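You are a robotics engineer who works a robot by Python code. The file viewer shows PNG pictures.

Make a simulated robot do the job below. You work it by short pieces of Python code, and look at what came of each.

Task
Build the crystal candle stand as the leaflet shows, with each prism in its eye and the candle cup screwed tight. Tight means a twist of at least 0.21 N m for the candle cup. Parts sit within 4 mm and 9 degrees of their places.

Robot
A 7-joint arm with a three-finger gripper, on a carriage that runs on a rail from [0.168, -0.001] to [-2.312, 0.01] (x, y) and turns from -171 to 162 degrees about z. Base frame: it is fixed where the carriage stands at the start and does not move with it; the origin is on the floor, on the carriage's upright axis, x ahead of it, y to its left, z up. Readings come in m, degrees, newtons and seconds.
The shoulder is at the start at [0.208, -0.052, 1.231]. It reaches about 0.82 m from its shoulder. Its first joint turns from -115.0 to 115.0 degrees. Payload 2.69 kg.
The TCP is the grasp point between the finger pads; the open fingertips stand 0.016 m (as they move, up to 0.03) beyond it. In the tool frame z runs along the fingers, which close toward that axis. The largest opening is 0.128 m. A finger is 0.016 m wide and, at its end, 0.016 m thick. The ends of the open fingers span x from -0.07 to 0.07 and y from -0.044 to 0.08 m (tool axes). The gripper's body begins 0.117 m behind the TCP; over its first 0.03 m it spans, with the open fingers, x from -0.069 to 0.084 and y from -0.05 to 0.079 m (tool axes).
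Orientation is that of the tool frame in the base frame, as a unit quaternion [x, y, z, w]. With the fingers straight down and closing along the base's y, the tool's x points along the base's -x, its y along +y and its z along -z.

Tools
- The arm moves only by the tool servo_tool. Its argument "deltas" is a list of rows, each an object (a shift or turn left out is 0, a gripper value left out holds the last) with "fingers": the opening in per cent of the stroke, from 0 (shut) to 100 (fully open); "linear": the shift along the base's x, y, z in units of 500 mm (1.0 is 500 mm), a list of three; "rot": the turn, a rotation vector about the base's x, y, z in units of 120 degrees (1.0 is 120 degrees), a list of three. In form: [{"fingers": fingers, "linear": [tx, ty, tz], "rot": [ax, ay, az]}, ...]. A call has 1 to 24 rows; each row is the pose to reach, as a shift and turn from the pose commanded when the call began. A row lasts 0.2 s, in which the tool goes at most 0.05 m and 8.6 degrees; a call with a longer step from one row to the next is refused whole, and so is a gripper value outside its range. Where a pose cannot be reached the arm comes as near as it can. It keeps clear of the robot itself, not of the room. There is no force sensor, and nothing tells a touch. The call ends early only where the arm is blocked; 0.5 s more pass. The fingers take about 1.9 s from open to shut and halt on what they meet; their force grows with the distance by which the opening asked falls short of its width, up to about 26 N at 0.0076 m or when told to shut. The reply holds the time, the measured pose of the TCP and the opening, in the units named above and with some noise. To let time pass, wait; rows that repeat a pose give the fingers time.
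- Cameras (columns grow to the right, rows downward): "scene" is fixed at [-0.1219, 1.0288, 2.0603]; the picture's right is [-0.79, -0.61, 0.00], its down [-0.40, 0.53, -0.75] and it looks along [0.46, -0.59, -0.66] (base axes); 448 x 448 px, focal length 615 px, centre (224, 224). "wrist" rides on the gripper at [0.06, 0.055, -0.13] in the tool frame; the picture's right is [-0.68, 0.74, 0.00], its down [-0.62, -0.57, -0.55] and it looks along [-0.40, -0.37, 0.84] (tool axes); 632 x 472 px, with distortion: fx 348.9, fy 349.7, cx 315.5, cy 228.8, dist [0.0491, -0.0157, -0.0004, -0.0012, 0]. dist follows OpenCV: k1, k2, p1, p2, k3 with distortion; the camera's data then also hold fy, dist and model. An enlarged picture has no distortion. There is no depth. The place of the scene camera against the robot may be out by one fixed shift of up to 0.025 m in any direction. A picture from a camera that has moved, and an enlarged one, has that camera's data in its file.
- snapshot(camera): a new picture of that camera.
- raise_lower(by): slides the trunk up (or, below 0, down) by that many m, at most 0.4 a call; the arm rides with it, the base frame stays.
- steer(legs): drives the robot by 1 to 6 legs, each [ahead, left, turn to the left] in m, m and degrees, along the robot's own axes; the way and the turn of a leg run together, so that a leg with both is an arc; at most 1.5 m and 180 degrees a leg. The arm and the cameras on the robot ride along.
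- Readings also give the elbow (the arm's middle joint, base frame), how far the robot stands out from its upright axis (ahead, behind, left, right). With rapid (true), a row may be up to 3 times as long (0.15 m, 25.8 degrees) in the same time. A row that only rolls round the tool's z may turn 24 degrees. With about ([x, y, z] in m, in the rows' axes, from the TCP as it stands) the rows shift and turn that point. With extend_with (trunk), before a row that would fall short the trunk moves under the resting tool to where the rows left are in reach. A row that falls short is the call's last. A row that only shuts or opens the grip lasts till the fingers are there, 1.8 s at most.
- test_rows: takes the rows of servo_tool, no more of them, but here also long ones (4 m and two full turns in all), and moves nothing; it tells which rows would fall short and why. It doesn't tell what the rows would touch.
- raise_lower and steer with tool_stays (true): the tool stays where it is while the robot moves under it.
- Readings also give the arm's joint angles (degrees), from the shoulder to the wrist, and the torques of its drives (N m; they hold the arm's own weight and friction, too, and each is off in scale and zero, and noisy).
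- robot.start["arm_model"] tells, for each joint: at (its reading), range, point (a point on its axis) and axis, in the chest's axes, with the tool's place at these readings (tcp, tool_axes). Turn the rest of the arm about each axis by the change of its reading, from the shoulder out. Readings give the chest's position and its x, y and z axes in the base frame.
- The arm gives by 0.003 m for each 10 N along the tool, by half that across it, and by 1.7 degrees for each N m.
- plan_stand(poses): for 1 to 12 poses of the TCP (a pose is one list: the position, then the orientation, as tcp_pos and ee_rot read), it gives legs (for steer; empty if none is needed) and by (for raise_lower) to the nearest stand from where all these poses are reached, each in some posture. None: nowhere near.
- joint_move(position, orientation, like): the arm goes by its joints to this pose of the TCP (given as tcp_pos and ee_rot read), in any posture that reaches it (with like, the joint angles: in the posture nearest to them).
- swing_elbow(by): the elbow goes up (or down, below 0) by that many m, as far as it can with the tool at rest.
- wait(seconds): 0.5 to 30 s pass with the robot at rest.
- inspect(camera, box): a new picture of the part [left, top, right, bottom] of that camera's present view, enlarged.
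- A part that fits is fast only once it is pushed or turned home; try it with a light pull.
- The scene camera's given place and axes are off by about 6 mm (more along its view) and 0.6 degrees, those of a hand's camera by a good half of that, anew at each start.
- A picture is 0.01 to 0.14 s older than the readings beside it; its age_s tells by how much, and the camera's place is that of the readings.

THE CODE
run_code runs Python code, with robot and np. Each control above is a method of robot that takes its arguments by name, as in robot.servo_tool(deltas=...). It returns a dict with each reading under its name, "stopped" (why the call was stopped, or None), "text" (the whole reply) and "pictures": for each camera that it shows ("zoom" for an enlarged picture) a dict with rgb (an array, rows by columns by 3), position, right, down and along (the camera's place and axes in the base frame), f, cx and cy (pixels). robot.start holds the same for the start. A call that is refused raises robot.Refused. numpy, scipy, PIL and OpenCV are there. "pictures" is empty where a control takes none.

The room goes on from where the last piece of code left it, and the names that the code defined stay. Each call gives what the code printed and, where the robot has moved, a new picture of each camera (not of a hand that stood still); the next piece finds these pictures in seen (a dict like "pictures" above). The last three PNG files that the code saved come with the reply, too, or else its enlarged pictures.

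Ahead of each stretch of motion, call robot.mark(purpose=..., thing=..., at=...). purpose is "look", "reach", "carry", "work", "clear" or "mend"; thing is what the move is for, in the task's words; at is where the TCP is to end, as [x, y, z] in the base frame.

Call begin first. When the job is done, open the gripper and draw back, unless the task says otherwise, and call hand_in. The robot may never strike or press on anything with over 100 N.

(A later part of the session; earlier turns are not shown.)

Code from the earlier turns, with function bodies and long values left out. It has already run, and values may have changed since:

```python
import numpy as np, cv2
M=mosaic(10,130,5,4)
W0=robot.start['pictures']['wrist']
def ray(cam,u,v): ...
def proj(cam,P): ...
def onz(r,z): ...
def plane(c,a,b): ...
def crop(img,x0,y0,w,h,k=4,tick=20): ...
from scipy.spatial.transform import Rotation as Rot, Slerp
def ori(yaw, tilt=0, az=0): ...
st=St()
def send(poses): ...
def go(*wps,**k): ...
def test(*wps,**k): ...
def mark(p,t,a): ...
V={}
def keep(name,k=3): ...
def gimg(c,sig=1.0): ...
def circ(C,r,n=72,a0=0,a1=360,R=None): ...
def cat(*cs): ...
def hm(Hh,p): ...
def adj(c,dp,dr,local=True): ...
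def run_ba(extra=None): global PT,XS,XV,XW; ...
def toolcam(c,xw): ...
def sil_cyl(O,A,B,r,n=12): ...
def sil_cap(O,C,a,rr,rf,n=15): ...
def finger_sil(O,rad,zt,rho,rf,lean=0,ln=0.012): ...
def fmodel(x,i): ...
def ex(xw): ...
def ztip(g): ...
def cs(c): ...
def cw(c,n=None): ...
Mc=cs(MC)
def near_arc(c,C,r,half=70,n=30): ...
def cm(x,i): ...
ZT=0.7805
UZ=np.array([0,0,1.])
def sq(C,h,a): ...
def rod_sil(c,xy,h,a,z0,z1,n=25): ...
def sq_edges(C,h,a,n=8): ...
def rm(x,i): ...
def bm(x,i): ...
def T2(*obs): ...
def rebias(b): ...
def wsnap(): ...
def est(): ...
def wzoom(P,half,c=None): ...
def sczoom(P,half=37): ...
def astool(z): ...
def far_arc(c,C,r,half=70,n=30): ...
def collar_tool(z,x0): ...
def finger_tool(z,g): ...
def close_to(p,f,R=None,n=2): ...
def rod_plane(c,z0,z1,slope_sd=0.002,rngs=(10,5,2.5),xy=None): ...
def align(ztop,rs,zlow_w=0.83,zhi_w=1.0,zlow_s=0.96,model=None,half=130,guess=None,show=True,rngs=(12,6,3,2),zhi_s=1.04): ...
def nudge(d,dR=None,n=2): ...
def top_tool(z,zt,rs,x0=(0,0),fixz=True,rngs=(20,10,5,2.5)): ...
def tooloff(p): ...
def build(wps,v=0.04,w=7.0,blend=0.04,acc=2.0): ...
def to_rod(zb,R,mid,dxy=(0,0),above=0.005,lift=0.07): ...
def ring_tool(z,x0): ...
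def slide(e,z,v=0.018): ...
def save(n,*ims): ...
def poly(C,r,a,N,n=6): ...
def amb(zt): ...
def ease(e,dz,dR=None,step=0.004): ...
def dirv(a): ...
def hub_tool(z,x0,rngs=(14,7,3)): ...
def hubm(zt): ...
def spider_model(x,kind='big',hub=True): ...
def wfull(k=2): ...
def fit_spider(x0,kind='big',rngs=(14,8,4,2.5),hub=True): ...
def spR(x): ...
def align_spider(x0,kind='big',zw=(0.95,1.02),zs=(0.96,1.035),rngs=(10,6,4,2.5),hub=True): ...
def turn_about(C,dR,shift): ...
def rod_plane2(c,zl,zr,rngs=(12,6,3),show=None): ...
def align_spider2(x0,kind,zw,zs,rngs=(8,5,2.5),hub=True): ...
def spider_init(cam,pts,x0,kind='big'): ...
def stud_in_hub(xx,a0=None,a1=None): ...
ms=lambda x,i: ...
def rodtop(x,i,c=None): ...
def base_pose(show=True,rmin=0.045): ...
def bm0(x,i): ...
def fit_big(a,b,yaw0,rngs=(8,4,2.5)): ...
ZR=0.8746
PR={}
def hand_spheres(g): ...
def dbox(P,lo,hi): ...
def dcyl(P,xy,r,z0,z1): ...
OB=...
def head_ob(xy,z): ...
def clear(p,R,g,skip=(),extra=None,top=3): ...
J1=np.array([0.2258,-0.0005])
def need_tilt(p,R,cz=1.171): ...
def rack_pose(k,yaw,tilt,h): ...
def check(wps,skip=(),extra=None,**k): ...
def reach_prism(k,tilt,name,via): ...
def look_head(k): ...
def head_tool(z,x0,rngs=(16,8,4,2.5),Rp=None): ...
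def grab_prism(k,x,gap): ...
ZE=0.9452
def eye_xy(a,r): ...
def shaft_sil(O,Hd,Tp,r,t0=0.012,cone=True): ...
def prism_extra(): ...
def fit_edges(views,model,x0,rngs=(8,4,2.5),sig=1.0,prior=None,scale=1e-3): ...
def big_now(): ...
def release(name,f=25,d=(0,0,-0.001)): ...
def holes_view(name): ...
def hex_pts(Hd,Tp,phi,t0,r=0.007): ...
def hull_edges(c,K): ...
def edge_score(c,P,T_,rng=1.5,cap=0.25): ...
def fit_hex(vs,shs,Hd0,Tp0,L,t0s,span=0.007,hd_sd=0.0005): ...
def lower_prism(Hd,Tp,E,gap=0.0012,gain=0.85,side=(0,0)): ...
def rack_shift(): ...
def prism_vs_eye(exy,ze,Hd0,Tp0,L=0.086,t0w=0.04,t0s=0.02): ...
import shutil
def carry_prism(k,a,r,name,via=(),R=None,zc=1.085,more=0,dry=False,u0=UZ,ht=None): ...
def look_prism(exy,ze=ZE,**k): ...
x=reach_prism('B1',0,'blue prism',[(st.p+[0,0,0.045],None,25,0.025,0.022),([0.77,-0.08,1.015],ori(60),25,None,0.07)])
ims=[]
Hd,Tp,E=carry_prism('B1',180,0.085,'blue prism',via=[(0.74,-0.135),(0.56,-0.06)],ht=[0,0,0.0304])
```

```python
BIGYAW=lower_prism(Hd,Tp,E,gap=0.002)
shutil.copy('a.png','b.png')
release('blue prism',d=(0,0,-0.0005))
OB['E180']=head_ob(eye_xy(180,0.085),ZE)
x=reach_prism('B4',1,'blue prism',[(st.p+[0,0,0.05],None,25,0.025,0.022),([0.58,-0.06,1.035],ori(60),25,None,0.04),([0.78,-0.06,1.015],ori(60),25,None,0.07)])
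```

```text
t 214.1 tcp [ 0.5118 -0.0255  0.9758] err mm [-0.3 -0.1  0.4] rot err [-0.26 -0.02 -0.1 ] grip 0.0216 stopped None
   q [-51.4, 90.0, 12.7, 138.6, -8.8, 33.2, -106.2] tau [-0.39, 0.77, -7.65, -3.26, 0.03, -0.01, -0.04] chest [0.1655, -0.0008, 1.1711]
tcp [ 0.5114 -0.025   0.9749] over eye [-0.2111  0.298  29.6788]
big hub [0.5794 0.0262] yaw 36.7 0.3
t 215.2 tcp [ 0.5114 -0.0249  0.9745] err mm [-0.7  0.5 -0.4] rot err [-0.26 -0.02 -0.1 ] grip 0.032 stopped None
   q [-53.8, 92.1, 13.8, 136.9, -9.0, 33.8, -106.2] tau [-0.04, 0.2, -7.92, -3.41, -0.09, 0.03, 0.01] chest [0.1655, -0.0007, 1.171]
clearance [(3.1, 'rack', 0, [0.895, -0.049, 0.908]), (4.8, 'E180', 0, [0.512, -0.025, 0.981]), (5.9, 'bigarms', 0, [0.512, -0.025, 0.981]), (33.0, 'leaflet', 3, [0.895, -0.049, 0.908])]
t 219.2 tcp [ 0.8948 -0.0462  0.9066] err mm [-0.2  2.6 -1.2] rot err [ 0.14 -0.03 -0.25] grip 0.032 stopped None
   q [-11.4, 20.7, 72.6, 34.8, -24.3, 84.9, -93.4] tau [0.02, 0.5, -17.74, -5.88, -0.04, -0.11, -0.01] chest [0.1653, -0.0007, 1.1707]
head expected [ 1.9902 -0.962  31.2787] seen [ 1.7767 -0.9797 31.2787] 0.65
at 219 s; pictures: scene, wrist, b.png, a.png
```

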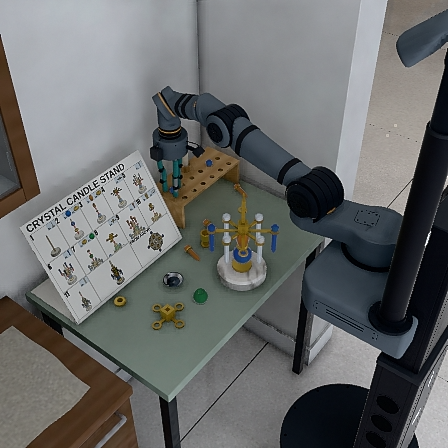

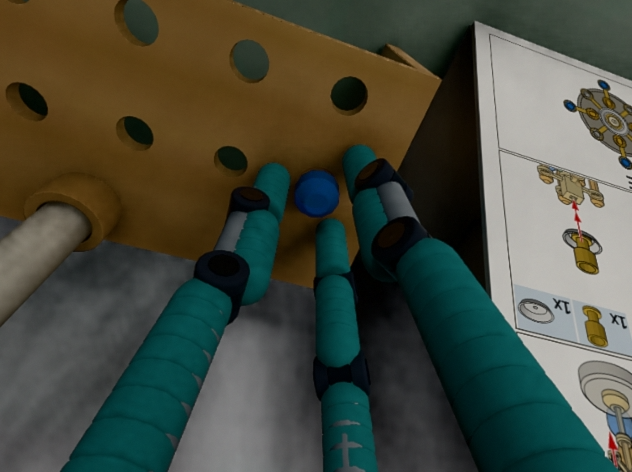

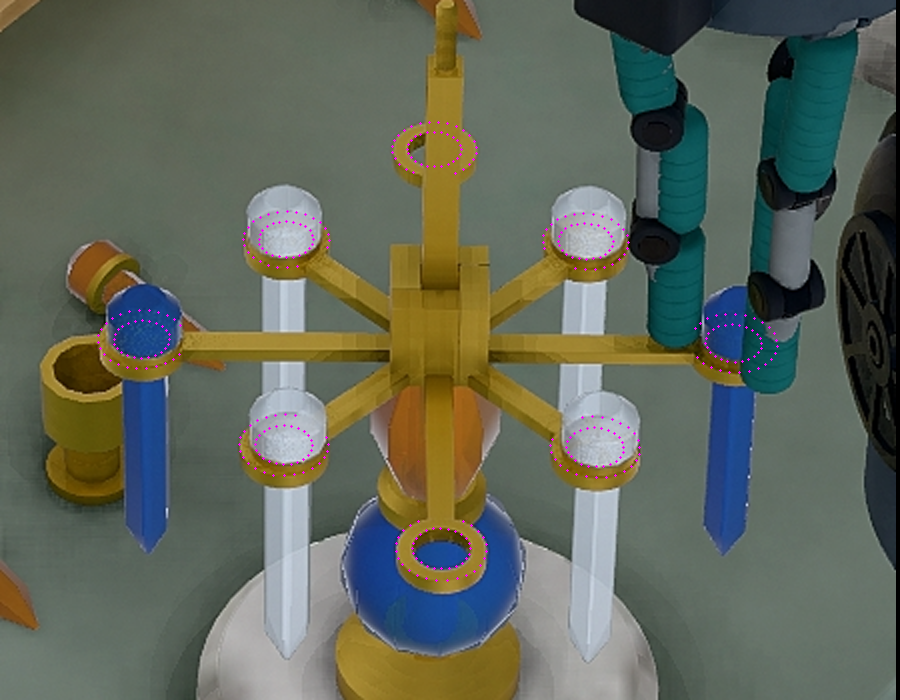

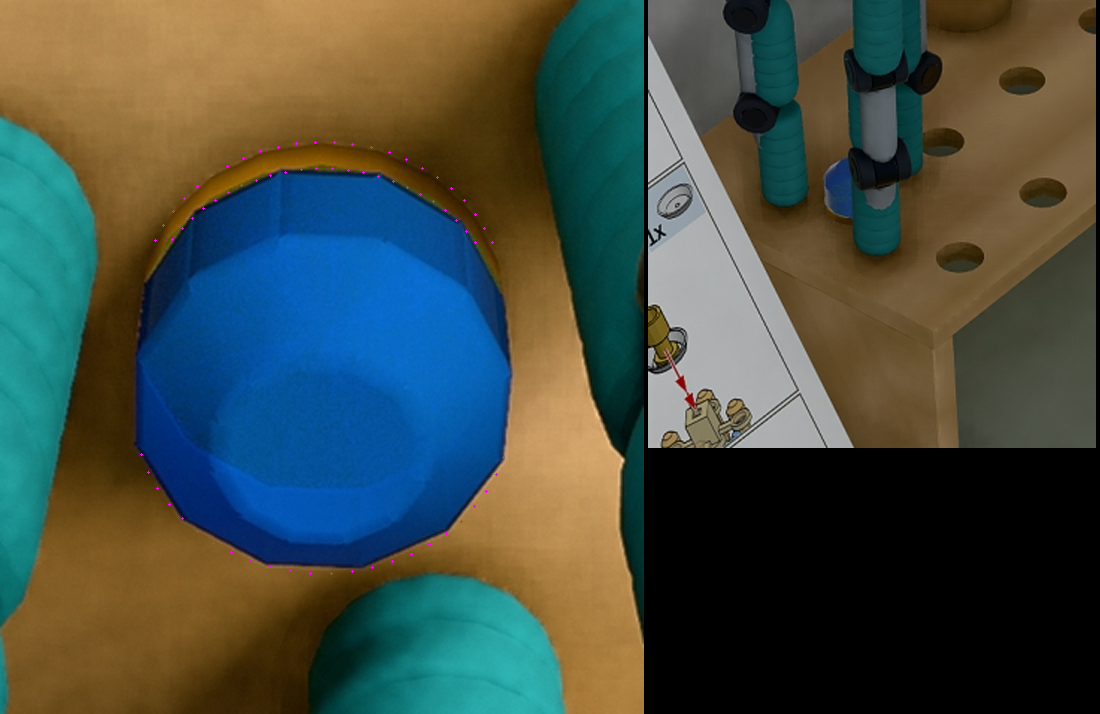

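```python
grab_prism('B4',x,0.0018)
Hd,Tp,E=carry_prism('B4',90,0.085,'blue prism',via=[(0.77,0.01),(0.61,0.105)],ht=[0,0,0.0305],more=2)
```

```text
step [ 0.4342 -1.8796 -0.6646]
t 220.3 tcp [ 0.8957 -0.049   0.9056] err mm [ 0.3  1.6 -1.5] rot err [ 0.14 -0.03 -0.25] grip 0.0216 stopped None
   q [-11.3, 20.8, 72.6, 34.9, -24.3, 84.8, -93.5] tau [-0.05, 0.28, -17.64, -5.5, -0.02, -0.02, -0.04] chest [0.1654, -0.0007, 1.1707]
clearance [(17.4, 'E0', 9, [0.644, 0.085, 1.09]), (18.7, 'E45', 9, [0.574, 0.1, 1.088]), (34.9, 'leaflet', 3, [0.895, -0.051, 0.911]), (39.5, 'E135', 9, [0.528, 0.094, 1.067])]
every row is in reach
t 224.6 tcp [0.5286 0.093  1.0668] err mm [ 0.1 -1.3  0.1] rot err [-0.16 -0.2  -0.1 ] grip 0.0216 stopped None
   q [-60.7, 72.3, -3.1, 130.3, -16.2, 60.4, -87.3] tau [-0.26, 0.62, -5.86, -4.75, 0.06, -0.11, -0.08] chest [0.1655, -0.0007, 1.1715]
eye [0.5282 0.0945 0.9452] wrist shift [0.3029 1.3783 0.    ] 0.3 
 head-eye [ 0.302  -1.5762 90.5447] tip-eye [ 0.0599 -1.4526  4.5452]
at 225 s; pictures: scene, wrist, a.png
```

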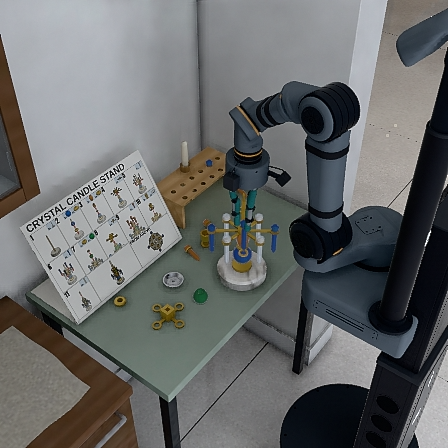

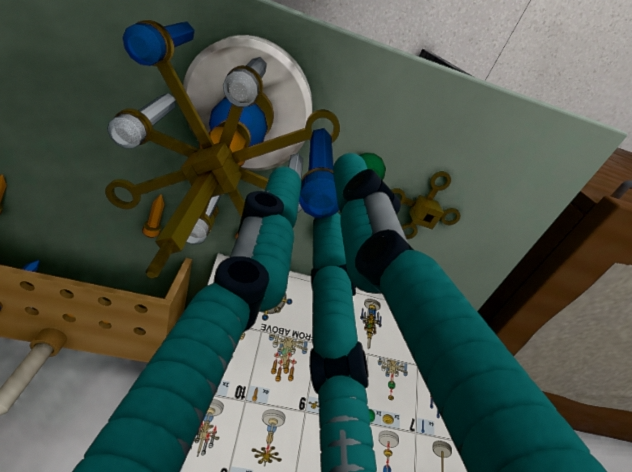

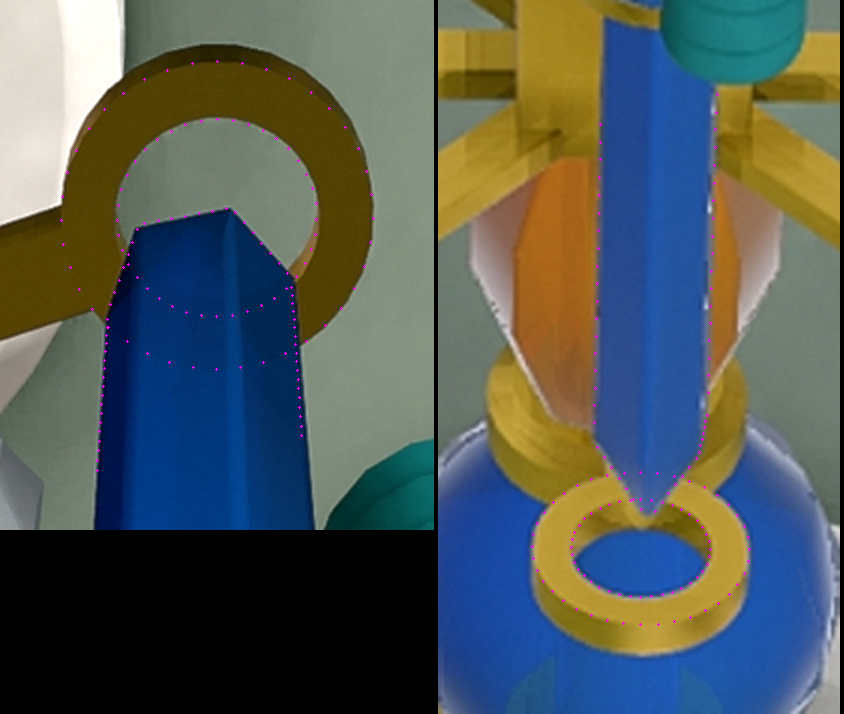

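```python
BIGYAW=lower_prism(Hd,Tp,E,gap=0.0015)
shutil.copy('a.png','b.png')
release('blue prism',d=(0,0,-0.0005))
OB['E90']=head_ob(eye_xy(90,0.085),ZE)
pv=np.array([0.92,-0.115,1.05]); Rv=ori(-68,12,-10)
wp=[(st.p+[0,0,0.05],None,25,0.025,0.022),([0.62,0.105,1.05],ori(35),25,None,0.05),([0.78,0.0,1.06],ori(-20,5,-10),25,None,0.07),(pv,Rv,25)]
check(wp); r=test(*wp)
mark('reach','blue prism',rack_pose('B2',-60,6,0.005)[0])
go(*wp,w=8)
c=keep('s6'); gimg(c); save('a.png',np.clip(c['rgb']*1.6,0,255).astype(np.uint8))
```

```text
t 226.6 tcp [0.5282 0.0947 0.9791] err mm [-0.  -0.9  1.4] rot err [-0.16 -0.2  -0.1 ] grip 0.0216 stopped None
   q [-71.1, 83.7, 14.2, 135.4, -8.5, 33.8, -80.8] tau [0.53, -0.11, -8.37, -3.64, -0.1, 0.09, -0.07] chest [0.166, -0.0007, 1.1706]
tcp [0.5277 0.0951 0.9782] over eye [-0.4174  0.6342 33.0135]
big hub [0.5795 0.0261] yaw 36.51 0.36
t 227.3 tcp [0.528  0.0945 0.9793] err mm [-0.2 -1.1  2.1] rot err [-0.16 -0.2  -0.1 ] grip 0.0316 stopped None
   q [-71.0, 83.6, 14.1, 135.5, -8.5, 33.8, -80.9] tau [0.27, 0.4, -8.12, -3.86, -0.01, 0.02, -0.04] chest [0.1657, -0.0009, 1.1706]
clearance [(4.3, 'E90', 0, [0.528, 0.096, 0.983]), (8.1, 'bigarms', 0, [0.528, 0.096, 0.983]), (22.9, 'E135', 0, [0.528, 0.096, 1.001]), (29.4, 'rod', 1, [0.577, 0.101, 1.039])]
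every row is in reach
t 231.9 tcp [ 0.9181 -0.1152  1.0494] err mm [-1.9 -0.2 -0.6] rot err [-0.13  0.3  -0.13] grip 0.0316 stopped None
   q [-7.4, 22.6, 60.2, 28.3, -28.1, 95.6, 24.5] tau [-0.42, 0.68, -17.41, -5.76, 0.1, -0.35, -0.05] chest [0.166, 0.0007, 1.1698]
s6 cam in tool [ 0.0597  0.0565 -0.1289] 10.1 s
at 232 s; pictures: scene, wrist, b.png, a.png
```

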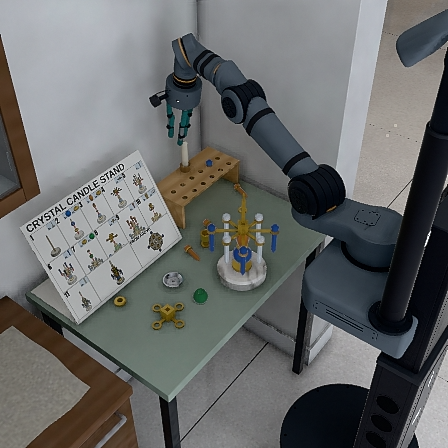

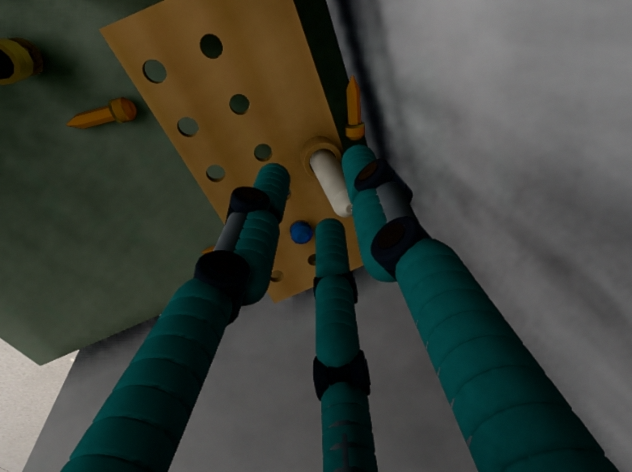

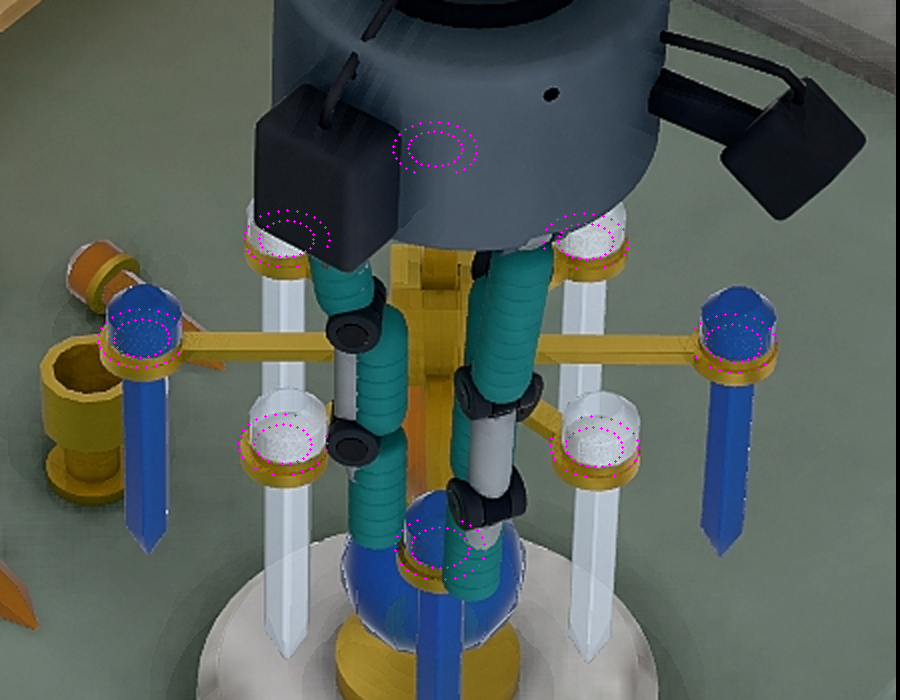

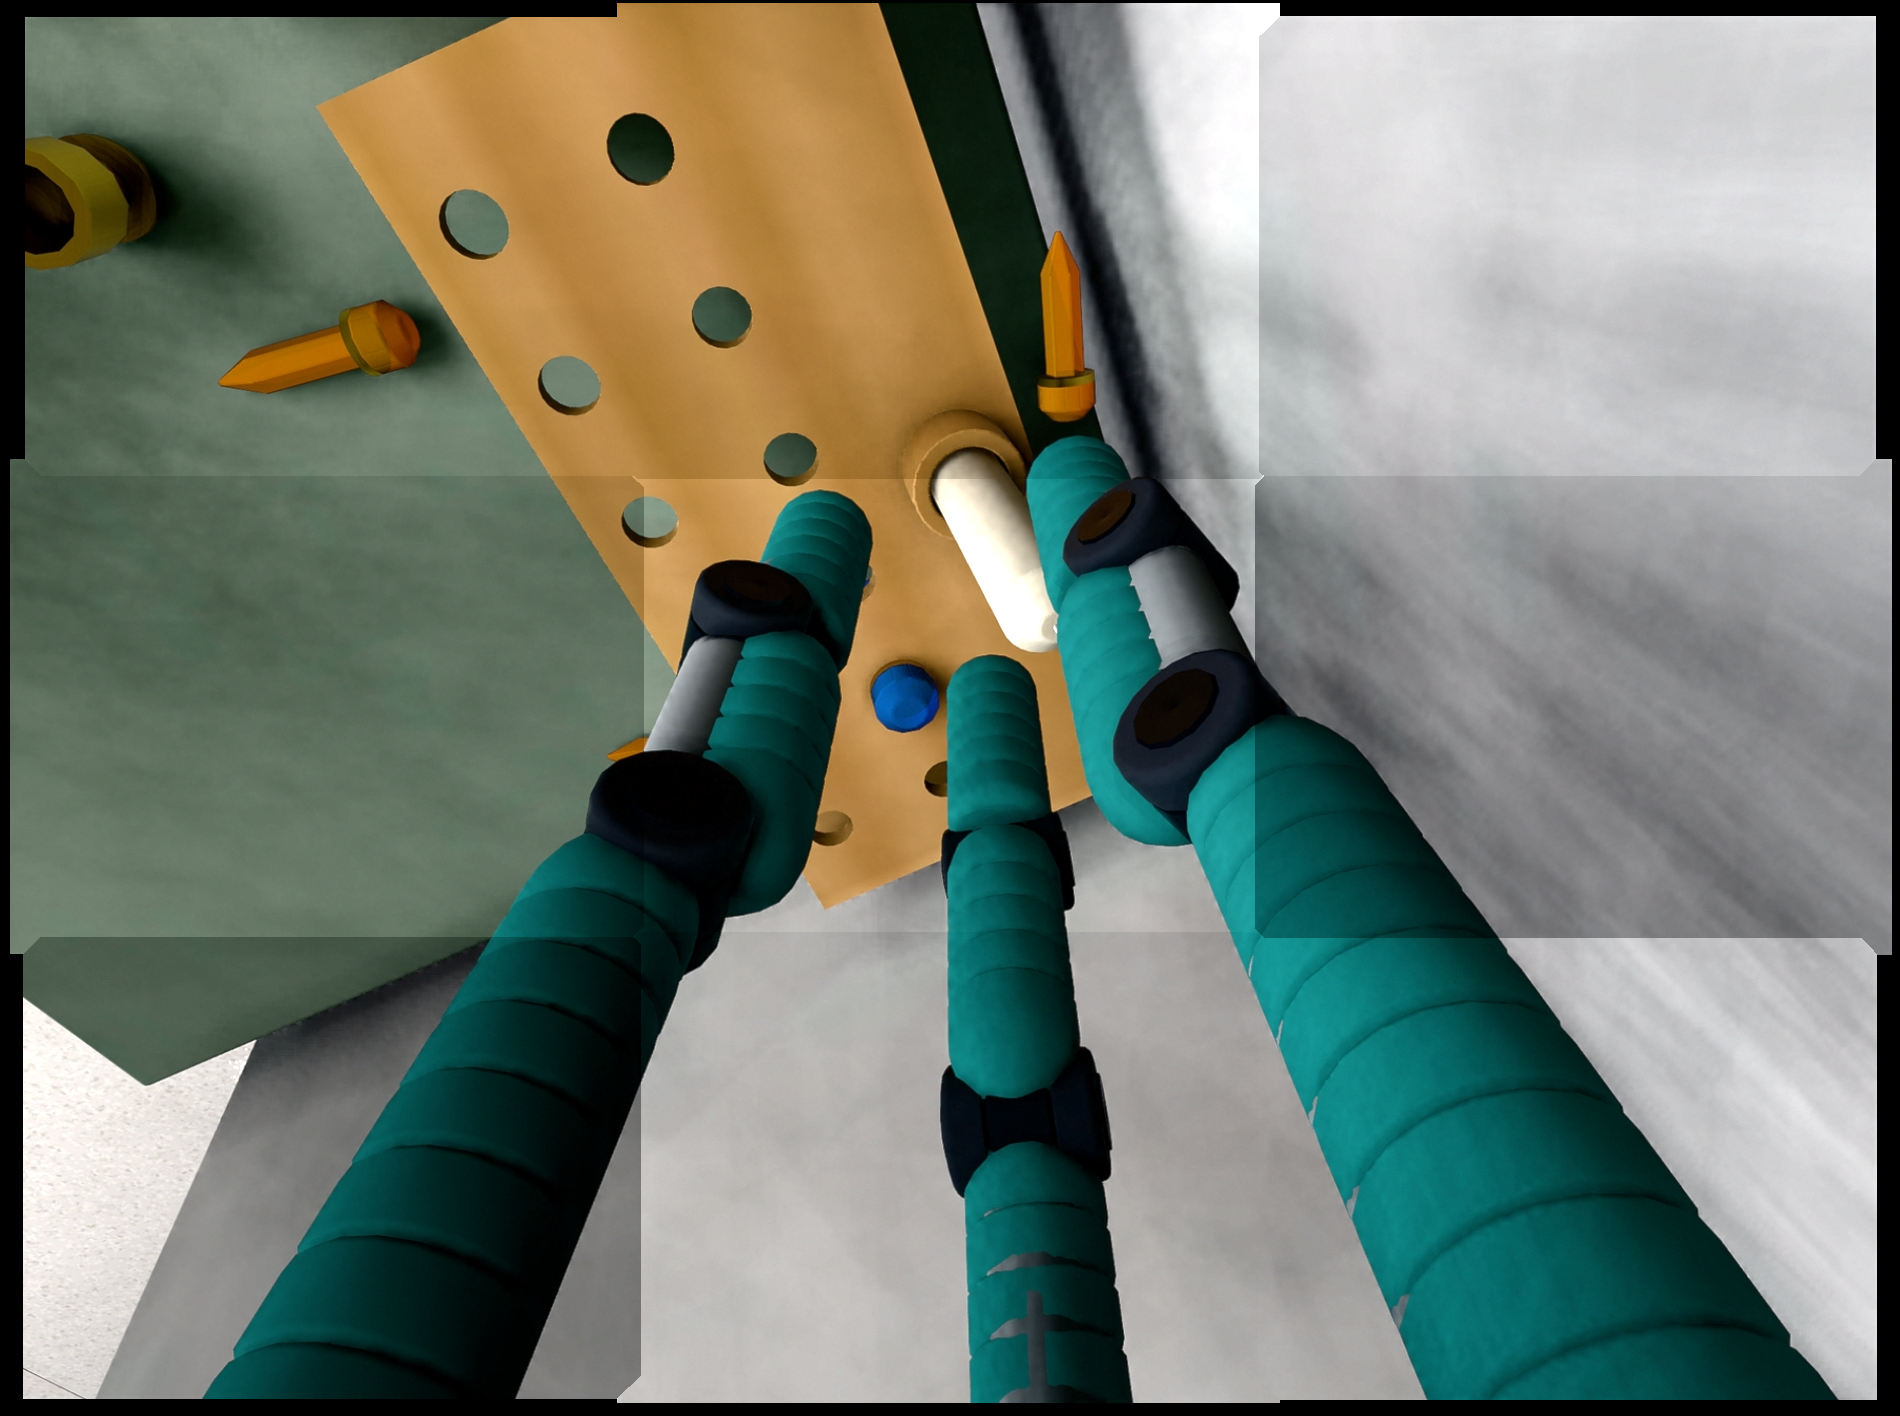

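```python
c6=cw('s6')
# refine this view's place on the rack holes
Hs=[np.array([xx,yy,ZR]) for xx,yy in ((0.8494,-0.0485),(0.8954,-0.0488),(0.8491,-0.0925),(0.8951,-0.0926),(0.8488,-0.1363),(0.895,-0.1367),(0.8487,-0.1804))]
xh,e=fit_edges([c6],lambda x,i: (lambda P,T_:(P-x,T_))(*cat(*[circ(h,0.008,30) for h in Hs])),[0,0,0],rngs=(12,6,3,2)); print('view shift',xh*1000,e)
XV['s6']=np.r_[xh,0,0,0]; c6=cw('s6')
z6=wzoom([0.99,-0.15,0.79],53); z6=adj(z6,xh,np.zeros(3),False); V['z6']=z6
save('a.png',cv2.resize(np.clip(z6['rgb']*2.2,0,255).astype(np.uint8),None,fx=2,fy=2,interpolation=cv2.INTER_CUBIC))
print('table edge',onz(ray(c6,977,5),ZT),onz(ray(c6,1041,232),ZT),onz(ray(c6,1104,440),ZT))
print('rack edge',onz(ray(c6,879,5),ZR),onz(ray(c6,1028,440),ZR),onz(ray(c6,317,105),ZR),onz(ray(c6,824,908),ZR))
for zz in (0.781,0.785,0.79,0.795): print(zz,'tip',onz(ray(c6,1058,231),zz),'head top',onz(ray(c6,1067,418),zz))
o,d=ray(c6,1080,380); 
for zz in (0.1,): print('wall foot line',onz(ray(c6,995,5),zz),onz(ray(c6,1140,450),zz))
```

```text
view shift [-0.7298 -1.4416 -0.5121] 0.22887661853239882
table edge [ 1.0073 -0.0553  0.7805] [ 1.006  -0.1287  0.7805] [ 1.0062 -0.2138  0.7805]
rack edge [ 0.9634 -0.0419  0.8746] [ 0.9632 -0.1612  0.8746] [ 0.8319 -0.0136  0.8746] [ 0.8307 -0.3025  0.8746]
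0.781 tip [ 1.012  -0.1307  0.781 ] head top [ 0.9944 -0.1984  0.781 ]
0.785 tip [ 1.011  -0.1298  0.785 ] head top [ 0.9937 -0.1967  0.785 ]
0.79 tip [ 1.0099 -0.1286  0.79  ] head top [ 0.9927 -0.1947  0.79  ]
0.795 tip [ 1.0087 -0.1274  0.795 ] head top [ 0.9918 -0.1926  0.795 ]
wall foot line [ 1.1741 -0.0957  0.1   ] [ 1.1913 -0.5492  0.1   ]
at 232 s; pictures: a.png
```

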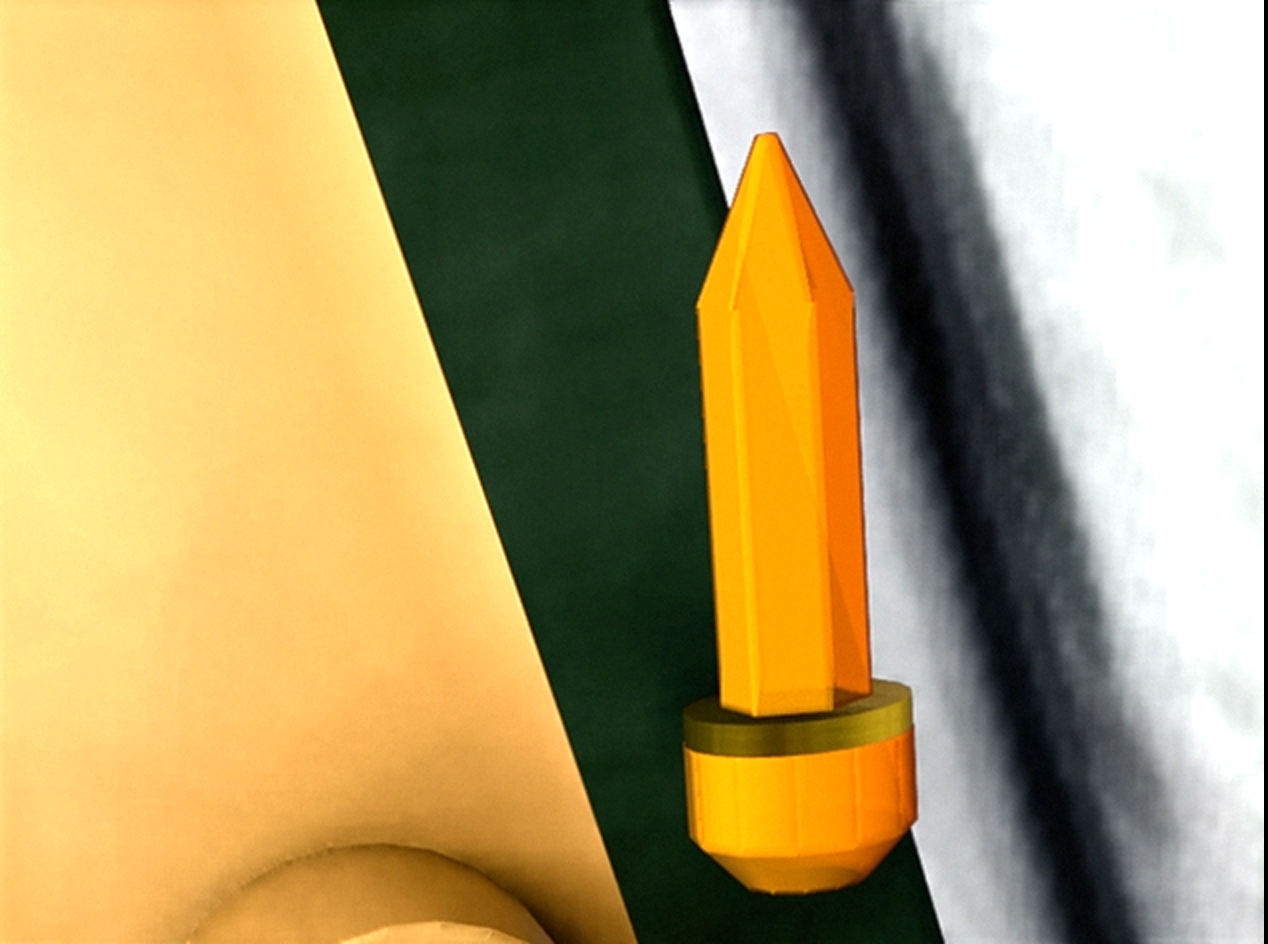

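```python
def undist(cam_raw,cam,uv): return tuple(proj(cam,sum(ray(cam_raw,*uv)))[0])
pl=[plane(cw('s0'),undist(W0,V['s0'],(499,325)),undist(W0,V['s0'],(569,466))),plane(Mc,(1153,5),(1156,125))]
for zz in (0.85,1.0): print('corner',np.linalg.solve([p[0][:2] for p in pl],[p[1]-p[0][2]*zz for p in pl]))
save('b.png',crop(V['s0']['rgb'],1400,880,400,520,2,40),crop(M,1100,0,120,200,4))
def reach_prism(k,tilt,name,via,yaw=60):
    p,R=rack_pose(k,yaw,tilt,0.004+0.00035*tilt); up=-R.apply(UZ)
    wp=via+[(p+up*0.07,R,25,None,0.02),(p+up*0.02,R,25,0.028,0),(p,R,25,0.011)]
    check(wp,skip=(k,)); mark('reach',name,p)
    go(*wp,blend=0.04)
    return look_head(k)
x=reach_prism('B2',6,'blue prism',[([0.885,-0.205,1.03],ori(-62,8,-18),25)],yaw=-60)
```

```text
corner [ 1.023  -0.3391]
corner [ 1.0291 -0.3477]
clearance [(2.3, 'rack', 0, [0.892, -0.224, 0.909]), (23.2, 'candle', 0, [0.893, -0.184, 1.033]), (31.1, 'socket', 1, [0.892, -0.224, 0.909]), (66.8, 'wallB', 3, [0.917, -0.123, 1.048])]
t 234.3 tcp [ 0.8912 -0.2242  0.9083] err mm [-0.7 -0.5 -1.1] rot err [-0.12  0.11 -0.12] grip 0.0316 stopped None
   q [4.6, 18.6, 77.1, 24.9, -24.6, 85.7, 12.4] tau [-0.43, 0.7, -18.27, -6.04, 0.07, -0.22, 0.0] chest [0.1644, -0.0001, 1.1702]
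head expected [-0.11    0.9398 33.3044] seen [ 0.2417  1.2166 33.3044] 0.76
at 234 s; pictures: scene, wrist, b.png, a.png
```

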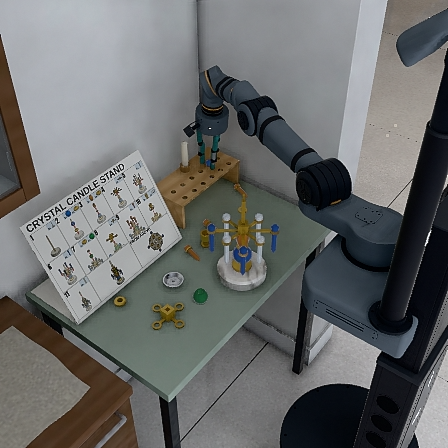

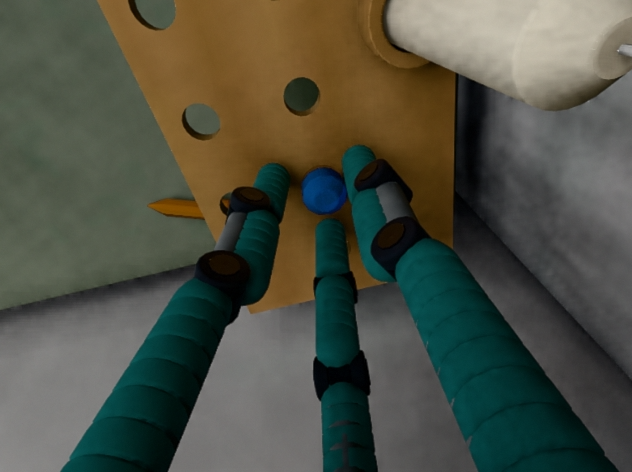

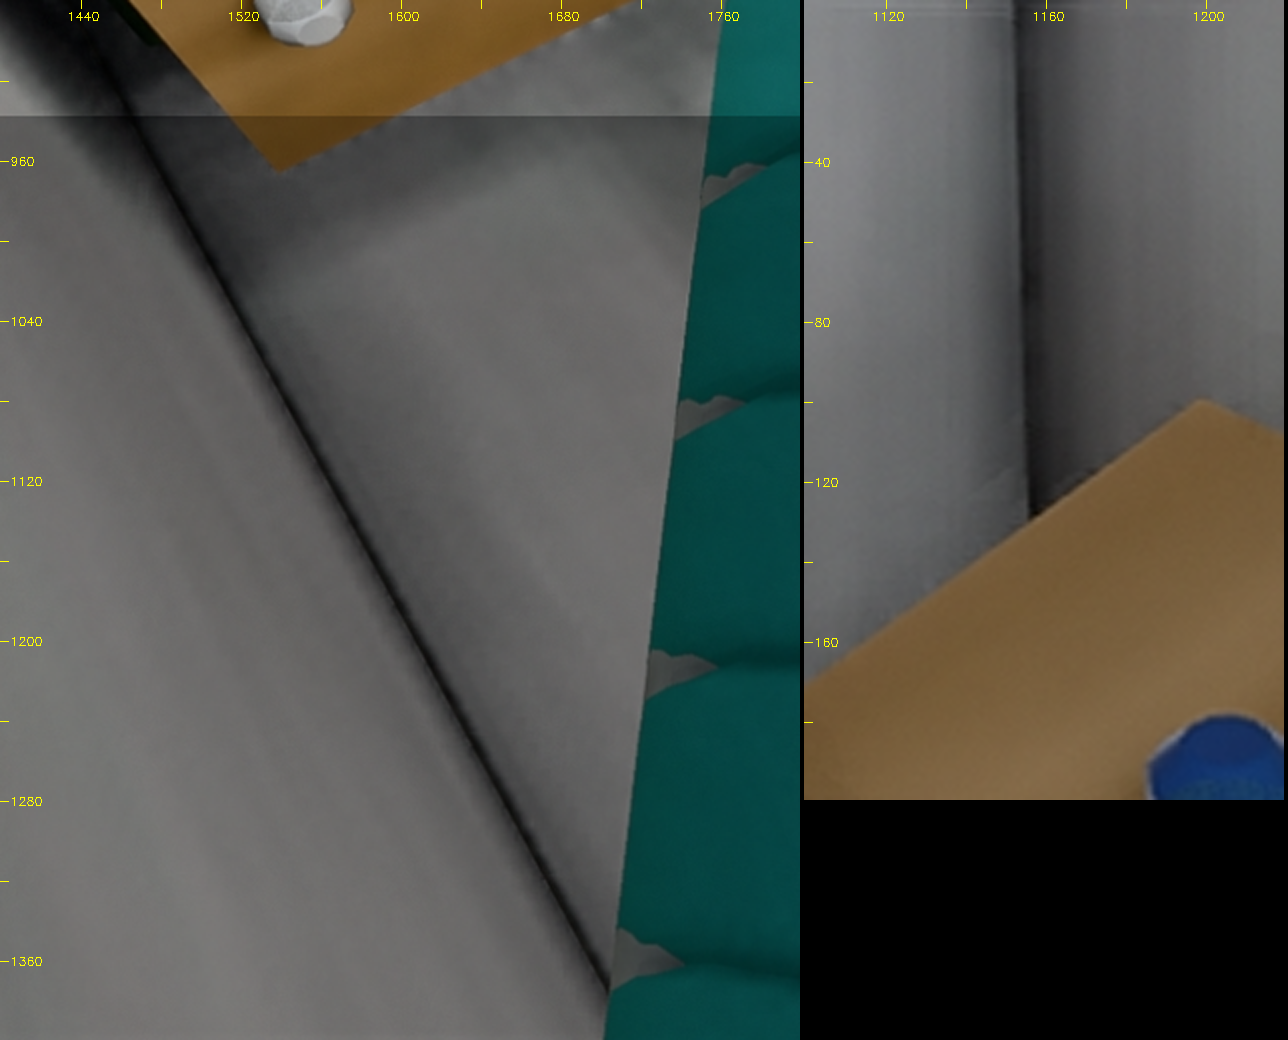

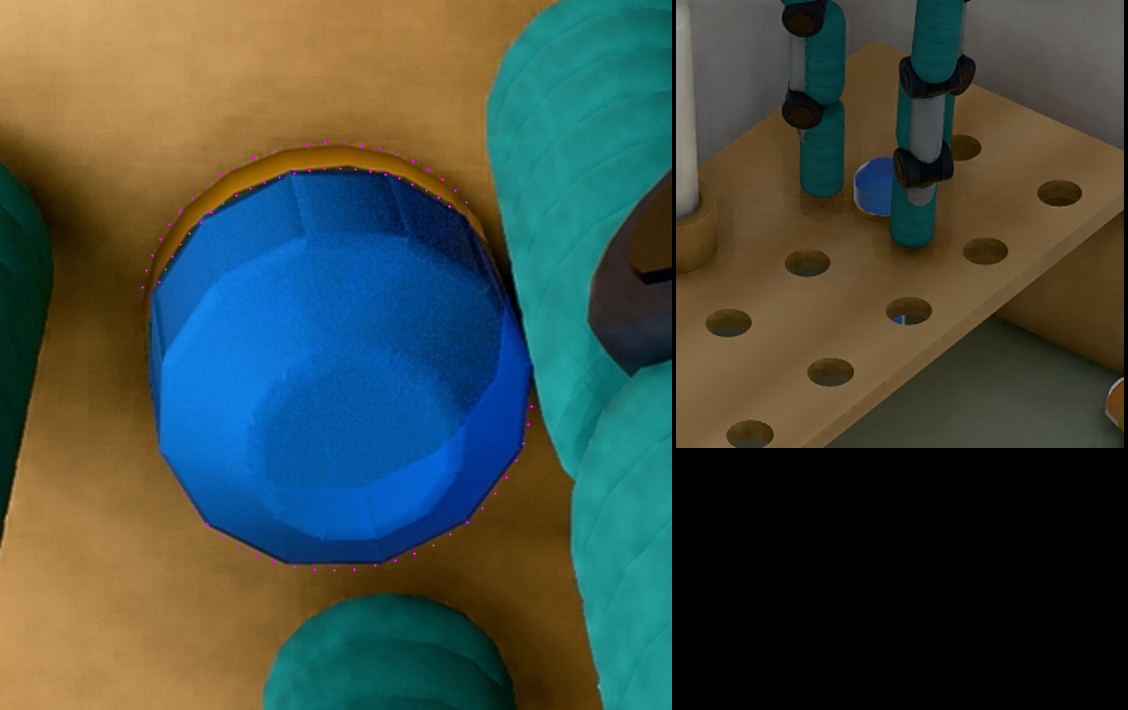

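```python
grab_prism('B2',x,0.0038)
x=look_head('B2'); rack_shift(); p0=est()[0]; tau0=np.array(st.last['joint torques'])
mark('work','rack',st.p+[-0.005,0,0])
send([(st.p+[-0.0025,0,0.0005],st.R,st.f),(st.p+[-0.005,0,0.001],st.R,st.f)])
print((est()[0]-p0)*1000,np.array(st.last['joint torques'])-tau0); rack_shift()
```

```text
step [ 1.768   0.1701 -0.5763]
t 235.4 tcp [ 0.8935 -0.2229  0.9085] err mm [-0.1  0.6 -0.3] rot err [-0.27  0.06 -0.23] grip 0.0219 stopped None
   q [5.8, 17.0, 77.5, 24.0, -24.8, 86.2, 12.6] tau [-0.34, 0.45, -18.0, -5.86, 0.04, -0.15, -0.03] chest [0.1645, 0.0, 1.1702]
head expected [ 1.1483 -1.7194 33.1447] seen [ 1.0663  0.0495 33.1447] 0.51
rack shift mm [-0.2579 -0.0988] deg 0.12063169024558235 0.06
t 236.4 tcp [ 0.8905 -0.2237  0.9089] err mm [ 1.9 -0.2 -0.9] rot err [-0.18  0.01 -0.07] grip 0.0219 stopped None
   q [3.1, 20.7, 76.5, 26.0, -24.2, 84.9, 12.0] tau [0.68, 0.21, -17.73, -5.83, -0.15, 0.17, 0.02] chest [0.1646, 0.0, 1.1702]
[-3.0743 -0.6509  0.4161] [ 1.02 -0.24  0.27  0.03 -0.19  0.32  0.05]
rack shift mm [-1.6189 -0.017 ] deg -0.2744734788426962 0.08
at 236 s; pictures: scene, wrist, a.png
```

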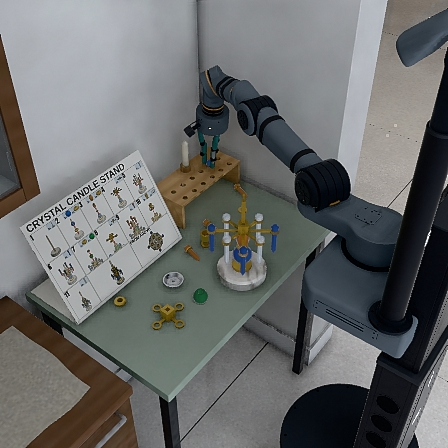

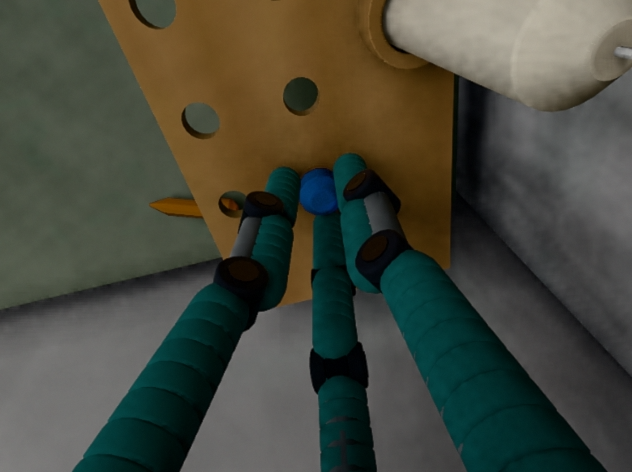

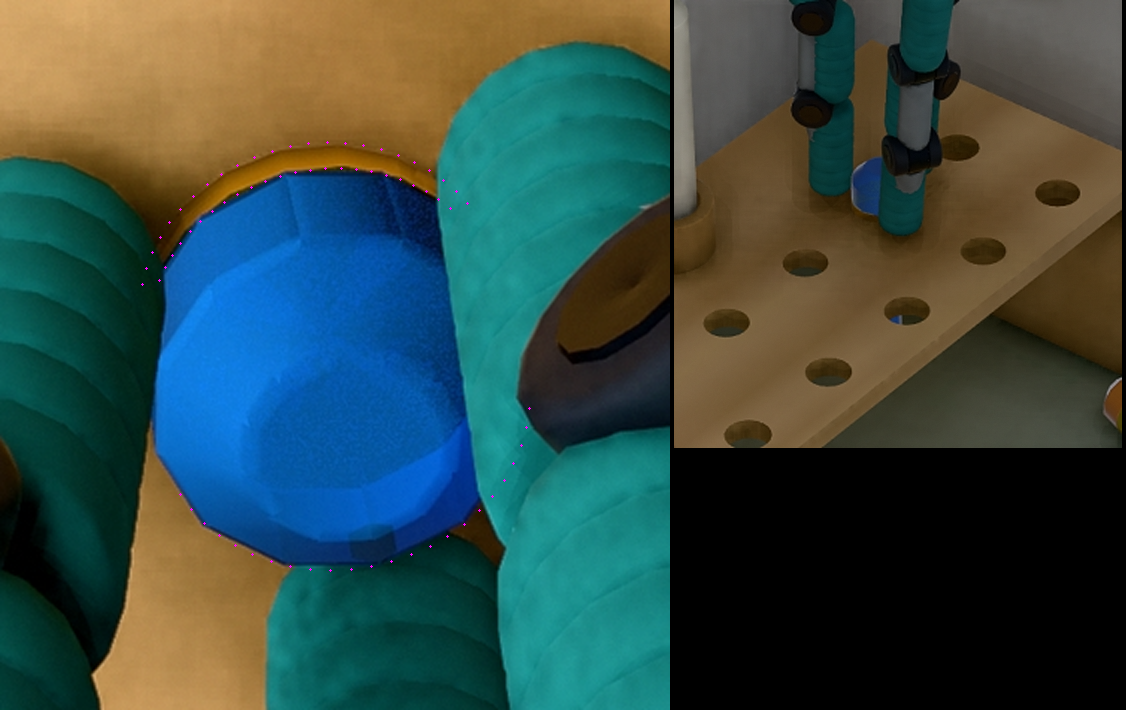

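```python
st.p=st.p.copy()
def carry_prism2(k,a,r,name,via,ht,more,shift):
    exy=eye_xy(a,r); R=ori(60); ht=np.array(ht); st.headt=ht; u0=UZ
    d=PR[k]-J1; az=np.arctan2(d[1],d[0]); rv=np.array([np.sin(az),-np.cos(az),0])*np.radians(more)
    H0=st.p+st.R.apply(ht); hole=H0-UZ*0.003+shift
    def at(s,fr):
        dR=Rot.from_rotvec(rv*fr); return hole+dR.apply(u0*(s+0.003)+st.p-H0),dR*st.R
    ut=st.R.inv().apply(u0); st.tipt=ht-ut*0.086
    up=lambda R: Rot.align_vectors([UZ],[R.apply(ut)])[0]*R
    R=up(R); o=-R.apply(ht); ph=np.r_[exy,ZE+0.005+0.086]+o; zc=1.085+o[2]-0.03; o[2]=0
    wp=[(*at(0.004,0.0),None,0.005,0),(*at(0.02,0.15),None,0.018,0),(*at(0.06,0.55),None,0.03,0),(*at(0.118,1),None,0.035,0.018)]+[(np.r_[v,zc+0.005],up(ori(yw)),None,None,0.05) for v,yw in via]+[(np.r_[exy,zc]+o,R,None,None,0.015),(ph,R,None,0.011)]
    OB.pop(k,None)
    check(wp,skip=('rack','bigarms','table'),extra=np.array([(*(ht-ut*s),0.007,9) for s in np.arange(0.01,0.08,0.008)])); r=test(*wp)
    if 'every row' not in r['text']: return None,None,None
    mark('carry',name,np.r_[exy,ZE+0.030]); go(*wp,w=8)
    return look_prism(exy)
Hd,Tp,E=carry_prism2('B2',270,0.085,'blue prism',[((0.80,-0.165),-15)],[0.0006,0,0.033],4,np.array([0.002,0,0]))
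XRK=rack_shift()
```

```text
clearance [(39.8, 'candle', 1, [0.889, -0.224, 0.911]), (41.2, 'E315', 9, [0.631, -0.045, 1.069]), (43.3, 'socket', 1, [0.889, -0.224, 0.911]), (44.9, 'E225', 9, [0.631, -0.045, 1.069])]
every row is in reach
t 241.7 tcp [ 0.6302 -0.0458  1.0696] err mm [-1.2 -0.7  0.5] rot err [ 0.06 -0.01 -0.04] grip 0.0217 stopped None
   q [-28.7, 57.9, 12.7, 109.9, -14.8, 72.1, -111.3] tau [0.03, 0.36, -9.04, -4.96, 0.18, 0.1, -0.02] chest [0.166, -0.0006, 1.1722]
eye [ 0.6299 -0.0419  0.9452] wrist shift [1.1014 0.4812 0.    ] 0.48 
 head-eye [-0.8908 -0.3196 92.0454] tip-eye [-1.0975 -0.3222  6.0457]
rack shift mm [-2.1985  0.0427] deg -0.4300252739106888 0.11
at 242 s; pictures: scene, wrist, a.png
```

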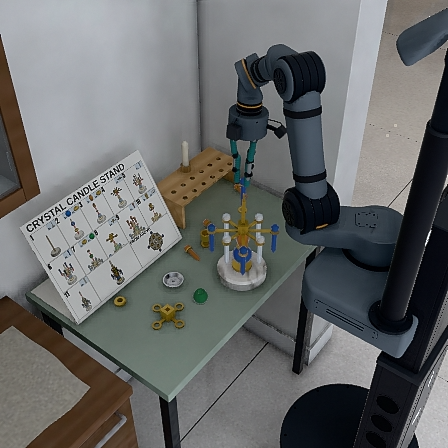

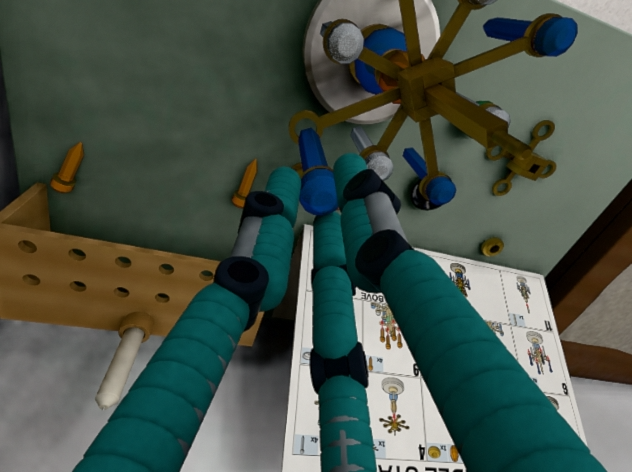

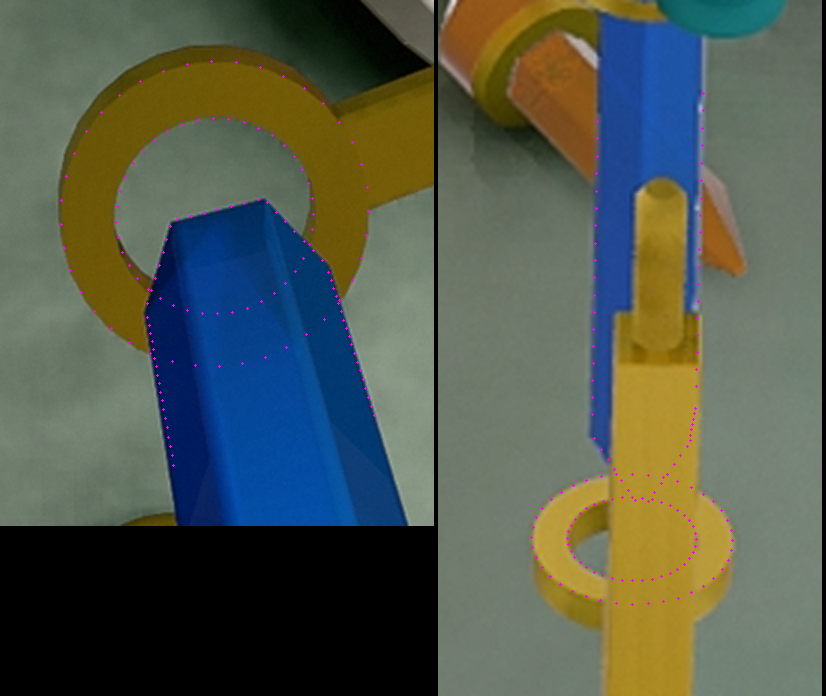

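```python
BIGYAW=lower_prism(Hd,Tp,E,gap=0.0018)
shutil.copy('a.png','b.png')
release('blue prism',d=(0,0,-0.0005))
OB['E270']=head_ob(eye_xy(270,0.085),ZE)
pg=np.array([*PT['green'][:2],ZT+0.009+0.030]); Rg=ori(40)
wp=[(st.p+[0,0,0.05],None,25,0.025,0.022),([0.675,0.04,1.04],ori(52),34,None,0.05),([0.625,0.175,1.02],Rg,44,None,0.05),([pg[0],pg[1],0.91],Rg,46,None,0.03),(pg+[0,0,0.02],None,46,0.03,0),(pg,None,46,0.012)]
check(wp,skip=('green',)); test(*wp)
mark('reach','green ball',pg)
go(*wp)
a=wzoom(pg-[0,0,0.015],100)
g=tooloff(PT['green']); x,e,im=top_tool(a,g[2],[(0.0076,0),(0.0127,0)],g[:2],rngs=(12,6,3)); print(g*1000,x*1000,e)
save('a.png',a['rgb'],im)
```

```text
t 243.6 tcp [ 0.6314 -0.0435  0.9786] err mm [-0.7  1.3 -0.2] rot err [-0.1   0.03 -0.14] grip 0.0217 stopped None
   q [-31.8, 61.5, 24.1, 118.0, -6.1, 49.0, -107.1] tau [0.14, 0.86, -9.69, -3.58, 0.11, 0.07, -0.05] chest [0.166, -0.0004, 1.1722]
tcp [ 0.6321 -0.0435  0.9781] over eye [ 2.1555 -1.6729 32.9145]
big hub [0.5796 0.0263] yaw 36.73 0.45
t 244.3 tcp [ 0.6312 -0.0434  0.9779] err mm [-0.9  1.4 -0.4] rot err [ 0.06 -0.01 -0.14] grip 0.0319 stopped None
   q [-31.8, 61.6, 24.2, 118.1, -6.0, 48.7, -107.2] tau [0.09, 0.19, -10.15, -4.07, 0.06, 0.24, -0.03] chest [0.166, -0.0005, 1.1722]
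clearance [(5.0, 'E270', 0, [0.632, -0.045, 0.985]), (5.9, 'bigarms', 1, [0.608, 0.179, 0.912]), (9.3, 'table', 0, [0.607, 0.179, 0.82]), (30.5, 'E45', 1, [0.608, 0.179, 0.912])]
every row is in reach
t 248.1 tcp [0.606  0.1781 0.8187] err mm [-0.7 -1.1 -0.8] rot err [-0.15  0.07  0.13] grip 0.0591 stopped None
   q [-66.1, 60.3, 51.7, 118.4, -3.5, 11.6, -36.0] tau [-0.33, 0.47, -12.71, -1.56, -0.02, -0.03, -0.03] chest [0.1661, -0.0005, 1.1722]
[-0.0075  0.8081  2.2835] [-0.3963 -0.5911  2.2835 10.0443] 0.4822765321172631
at 248 s; pictures: scene, wrist, b.png, a.png
```

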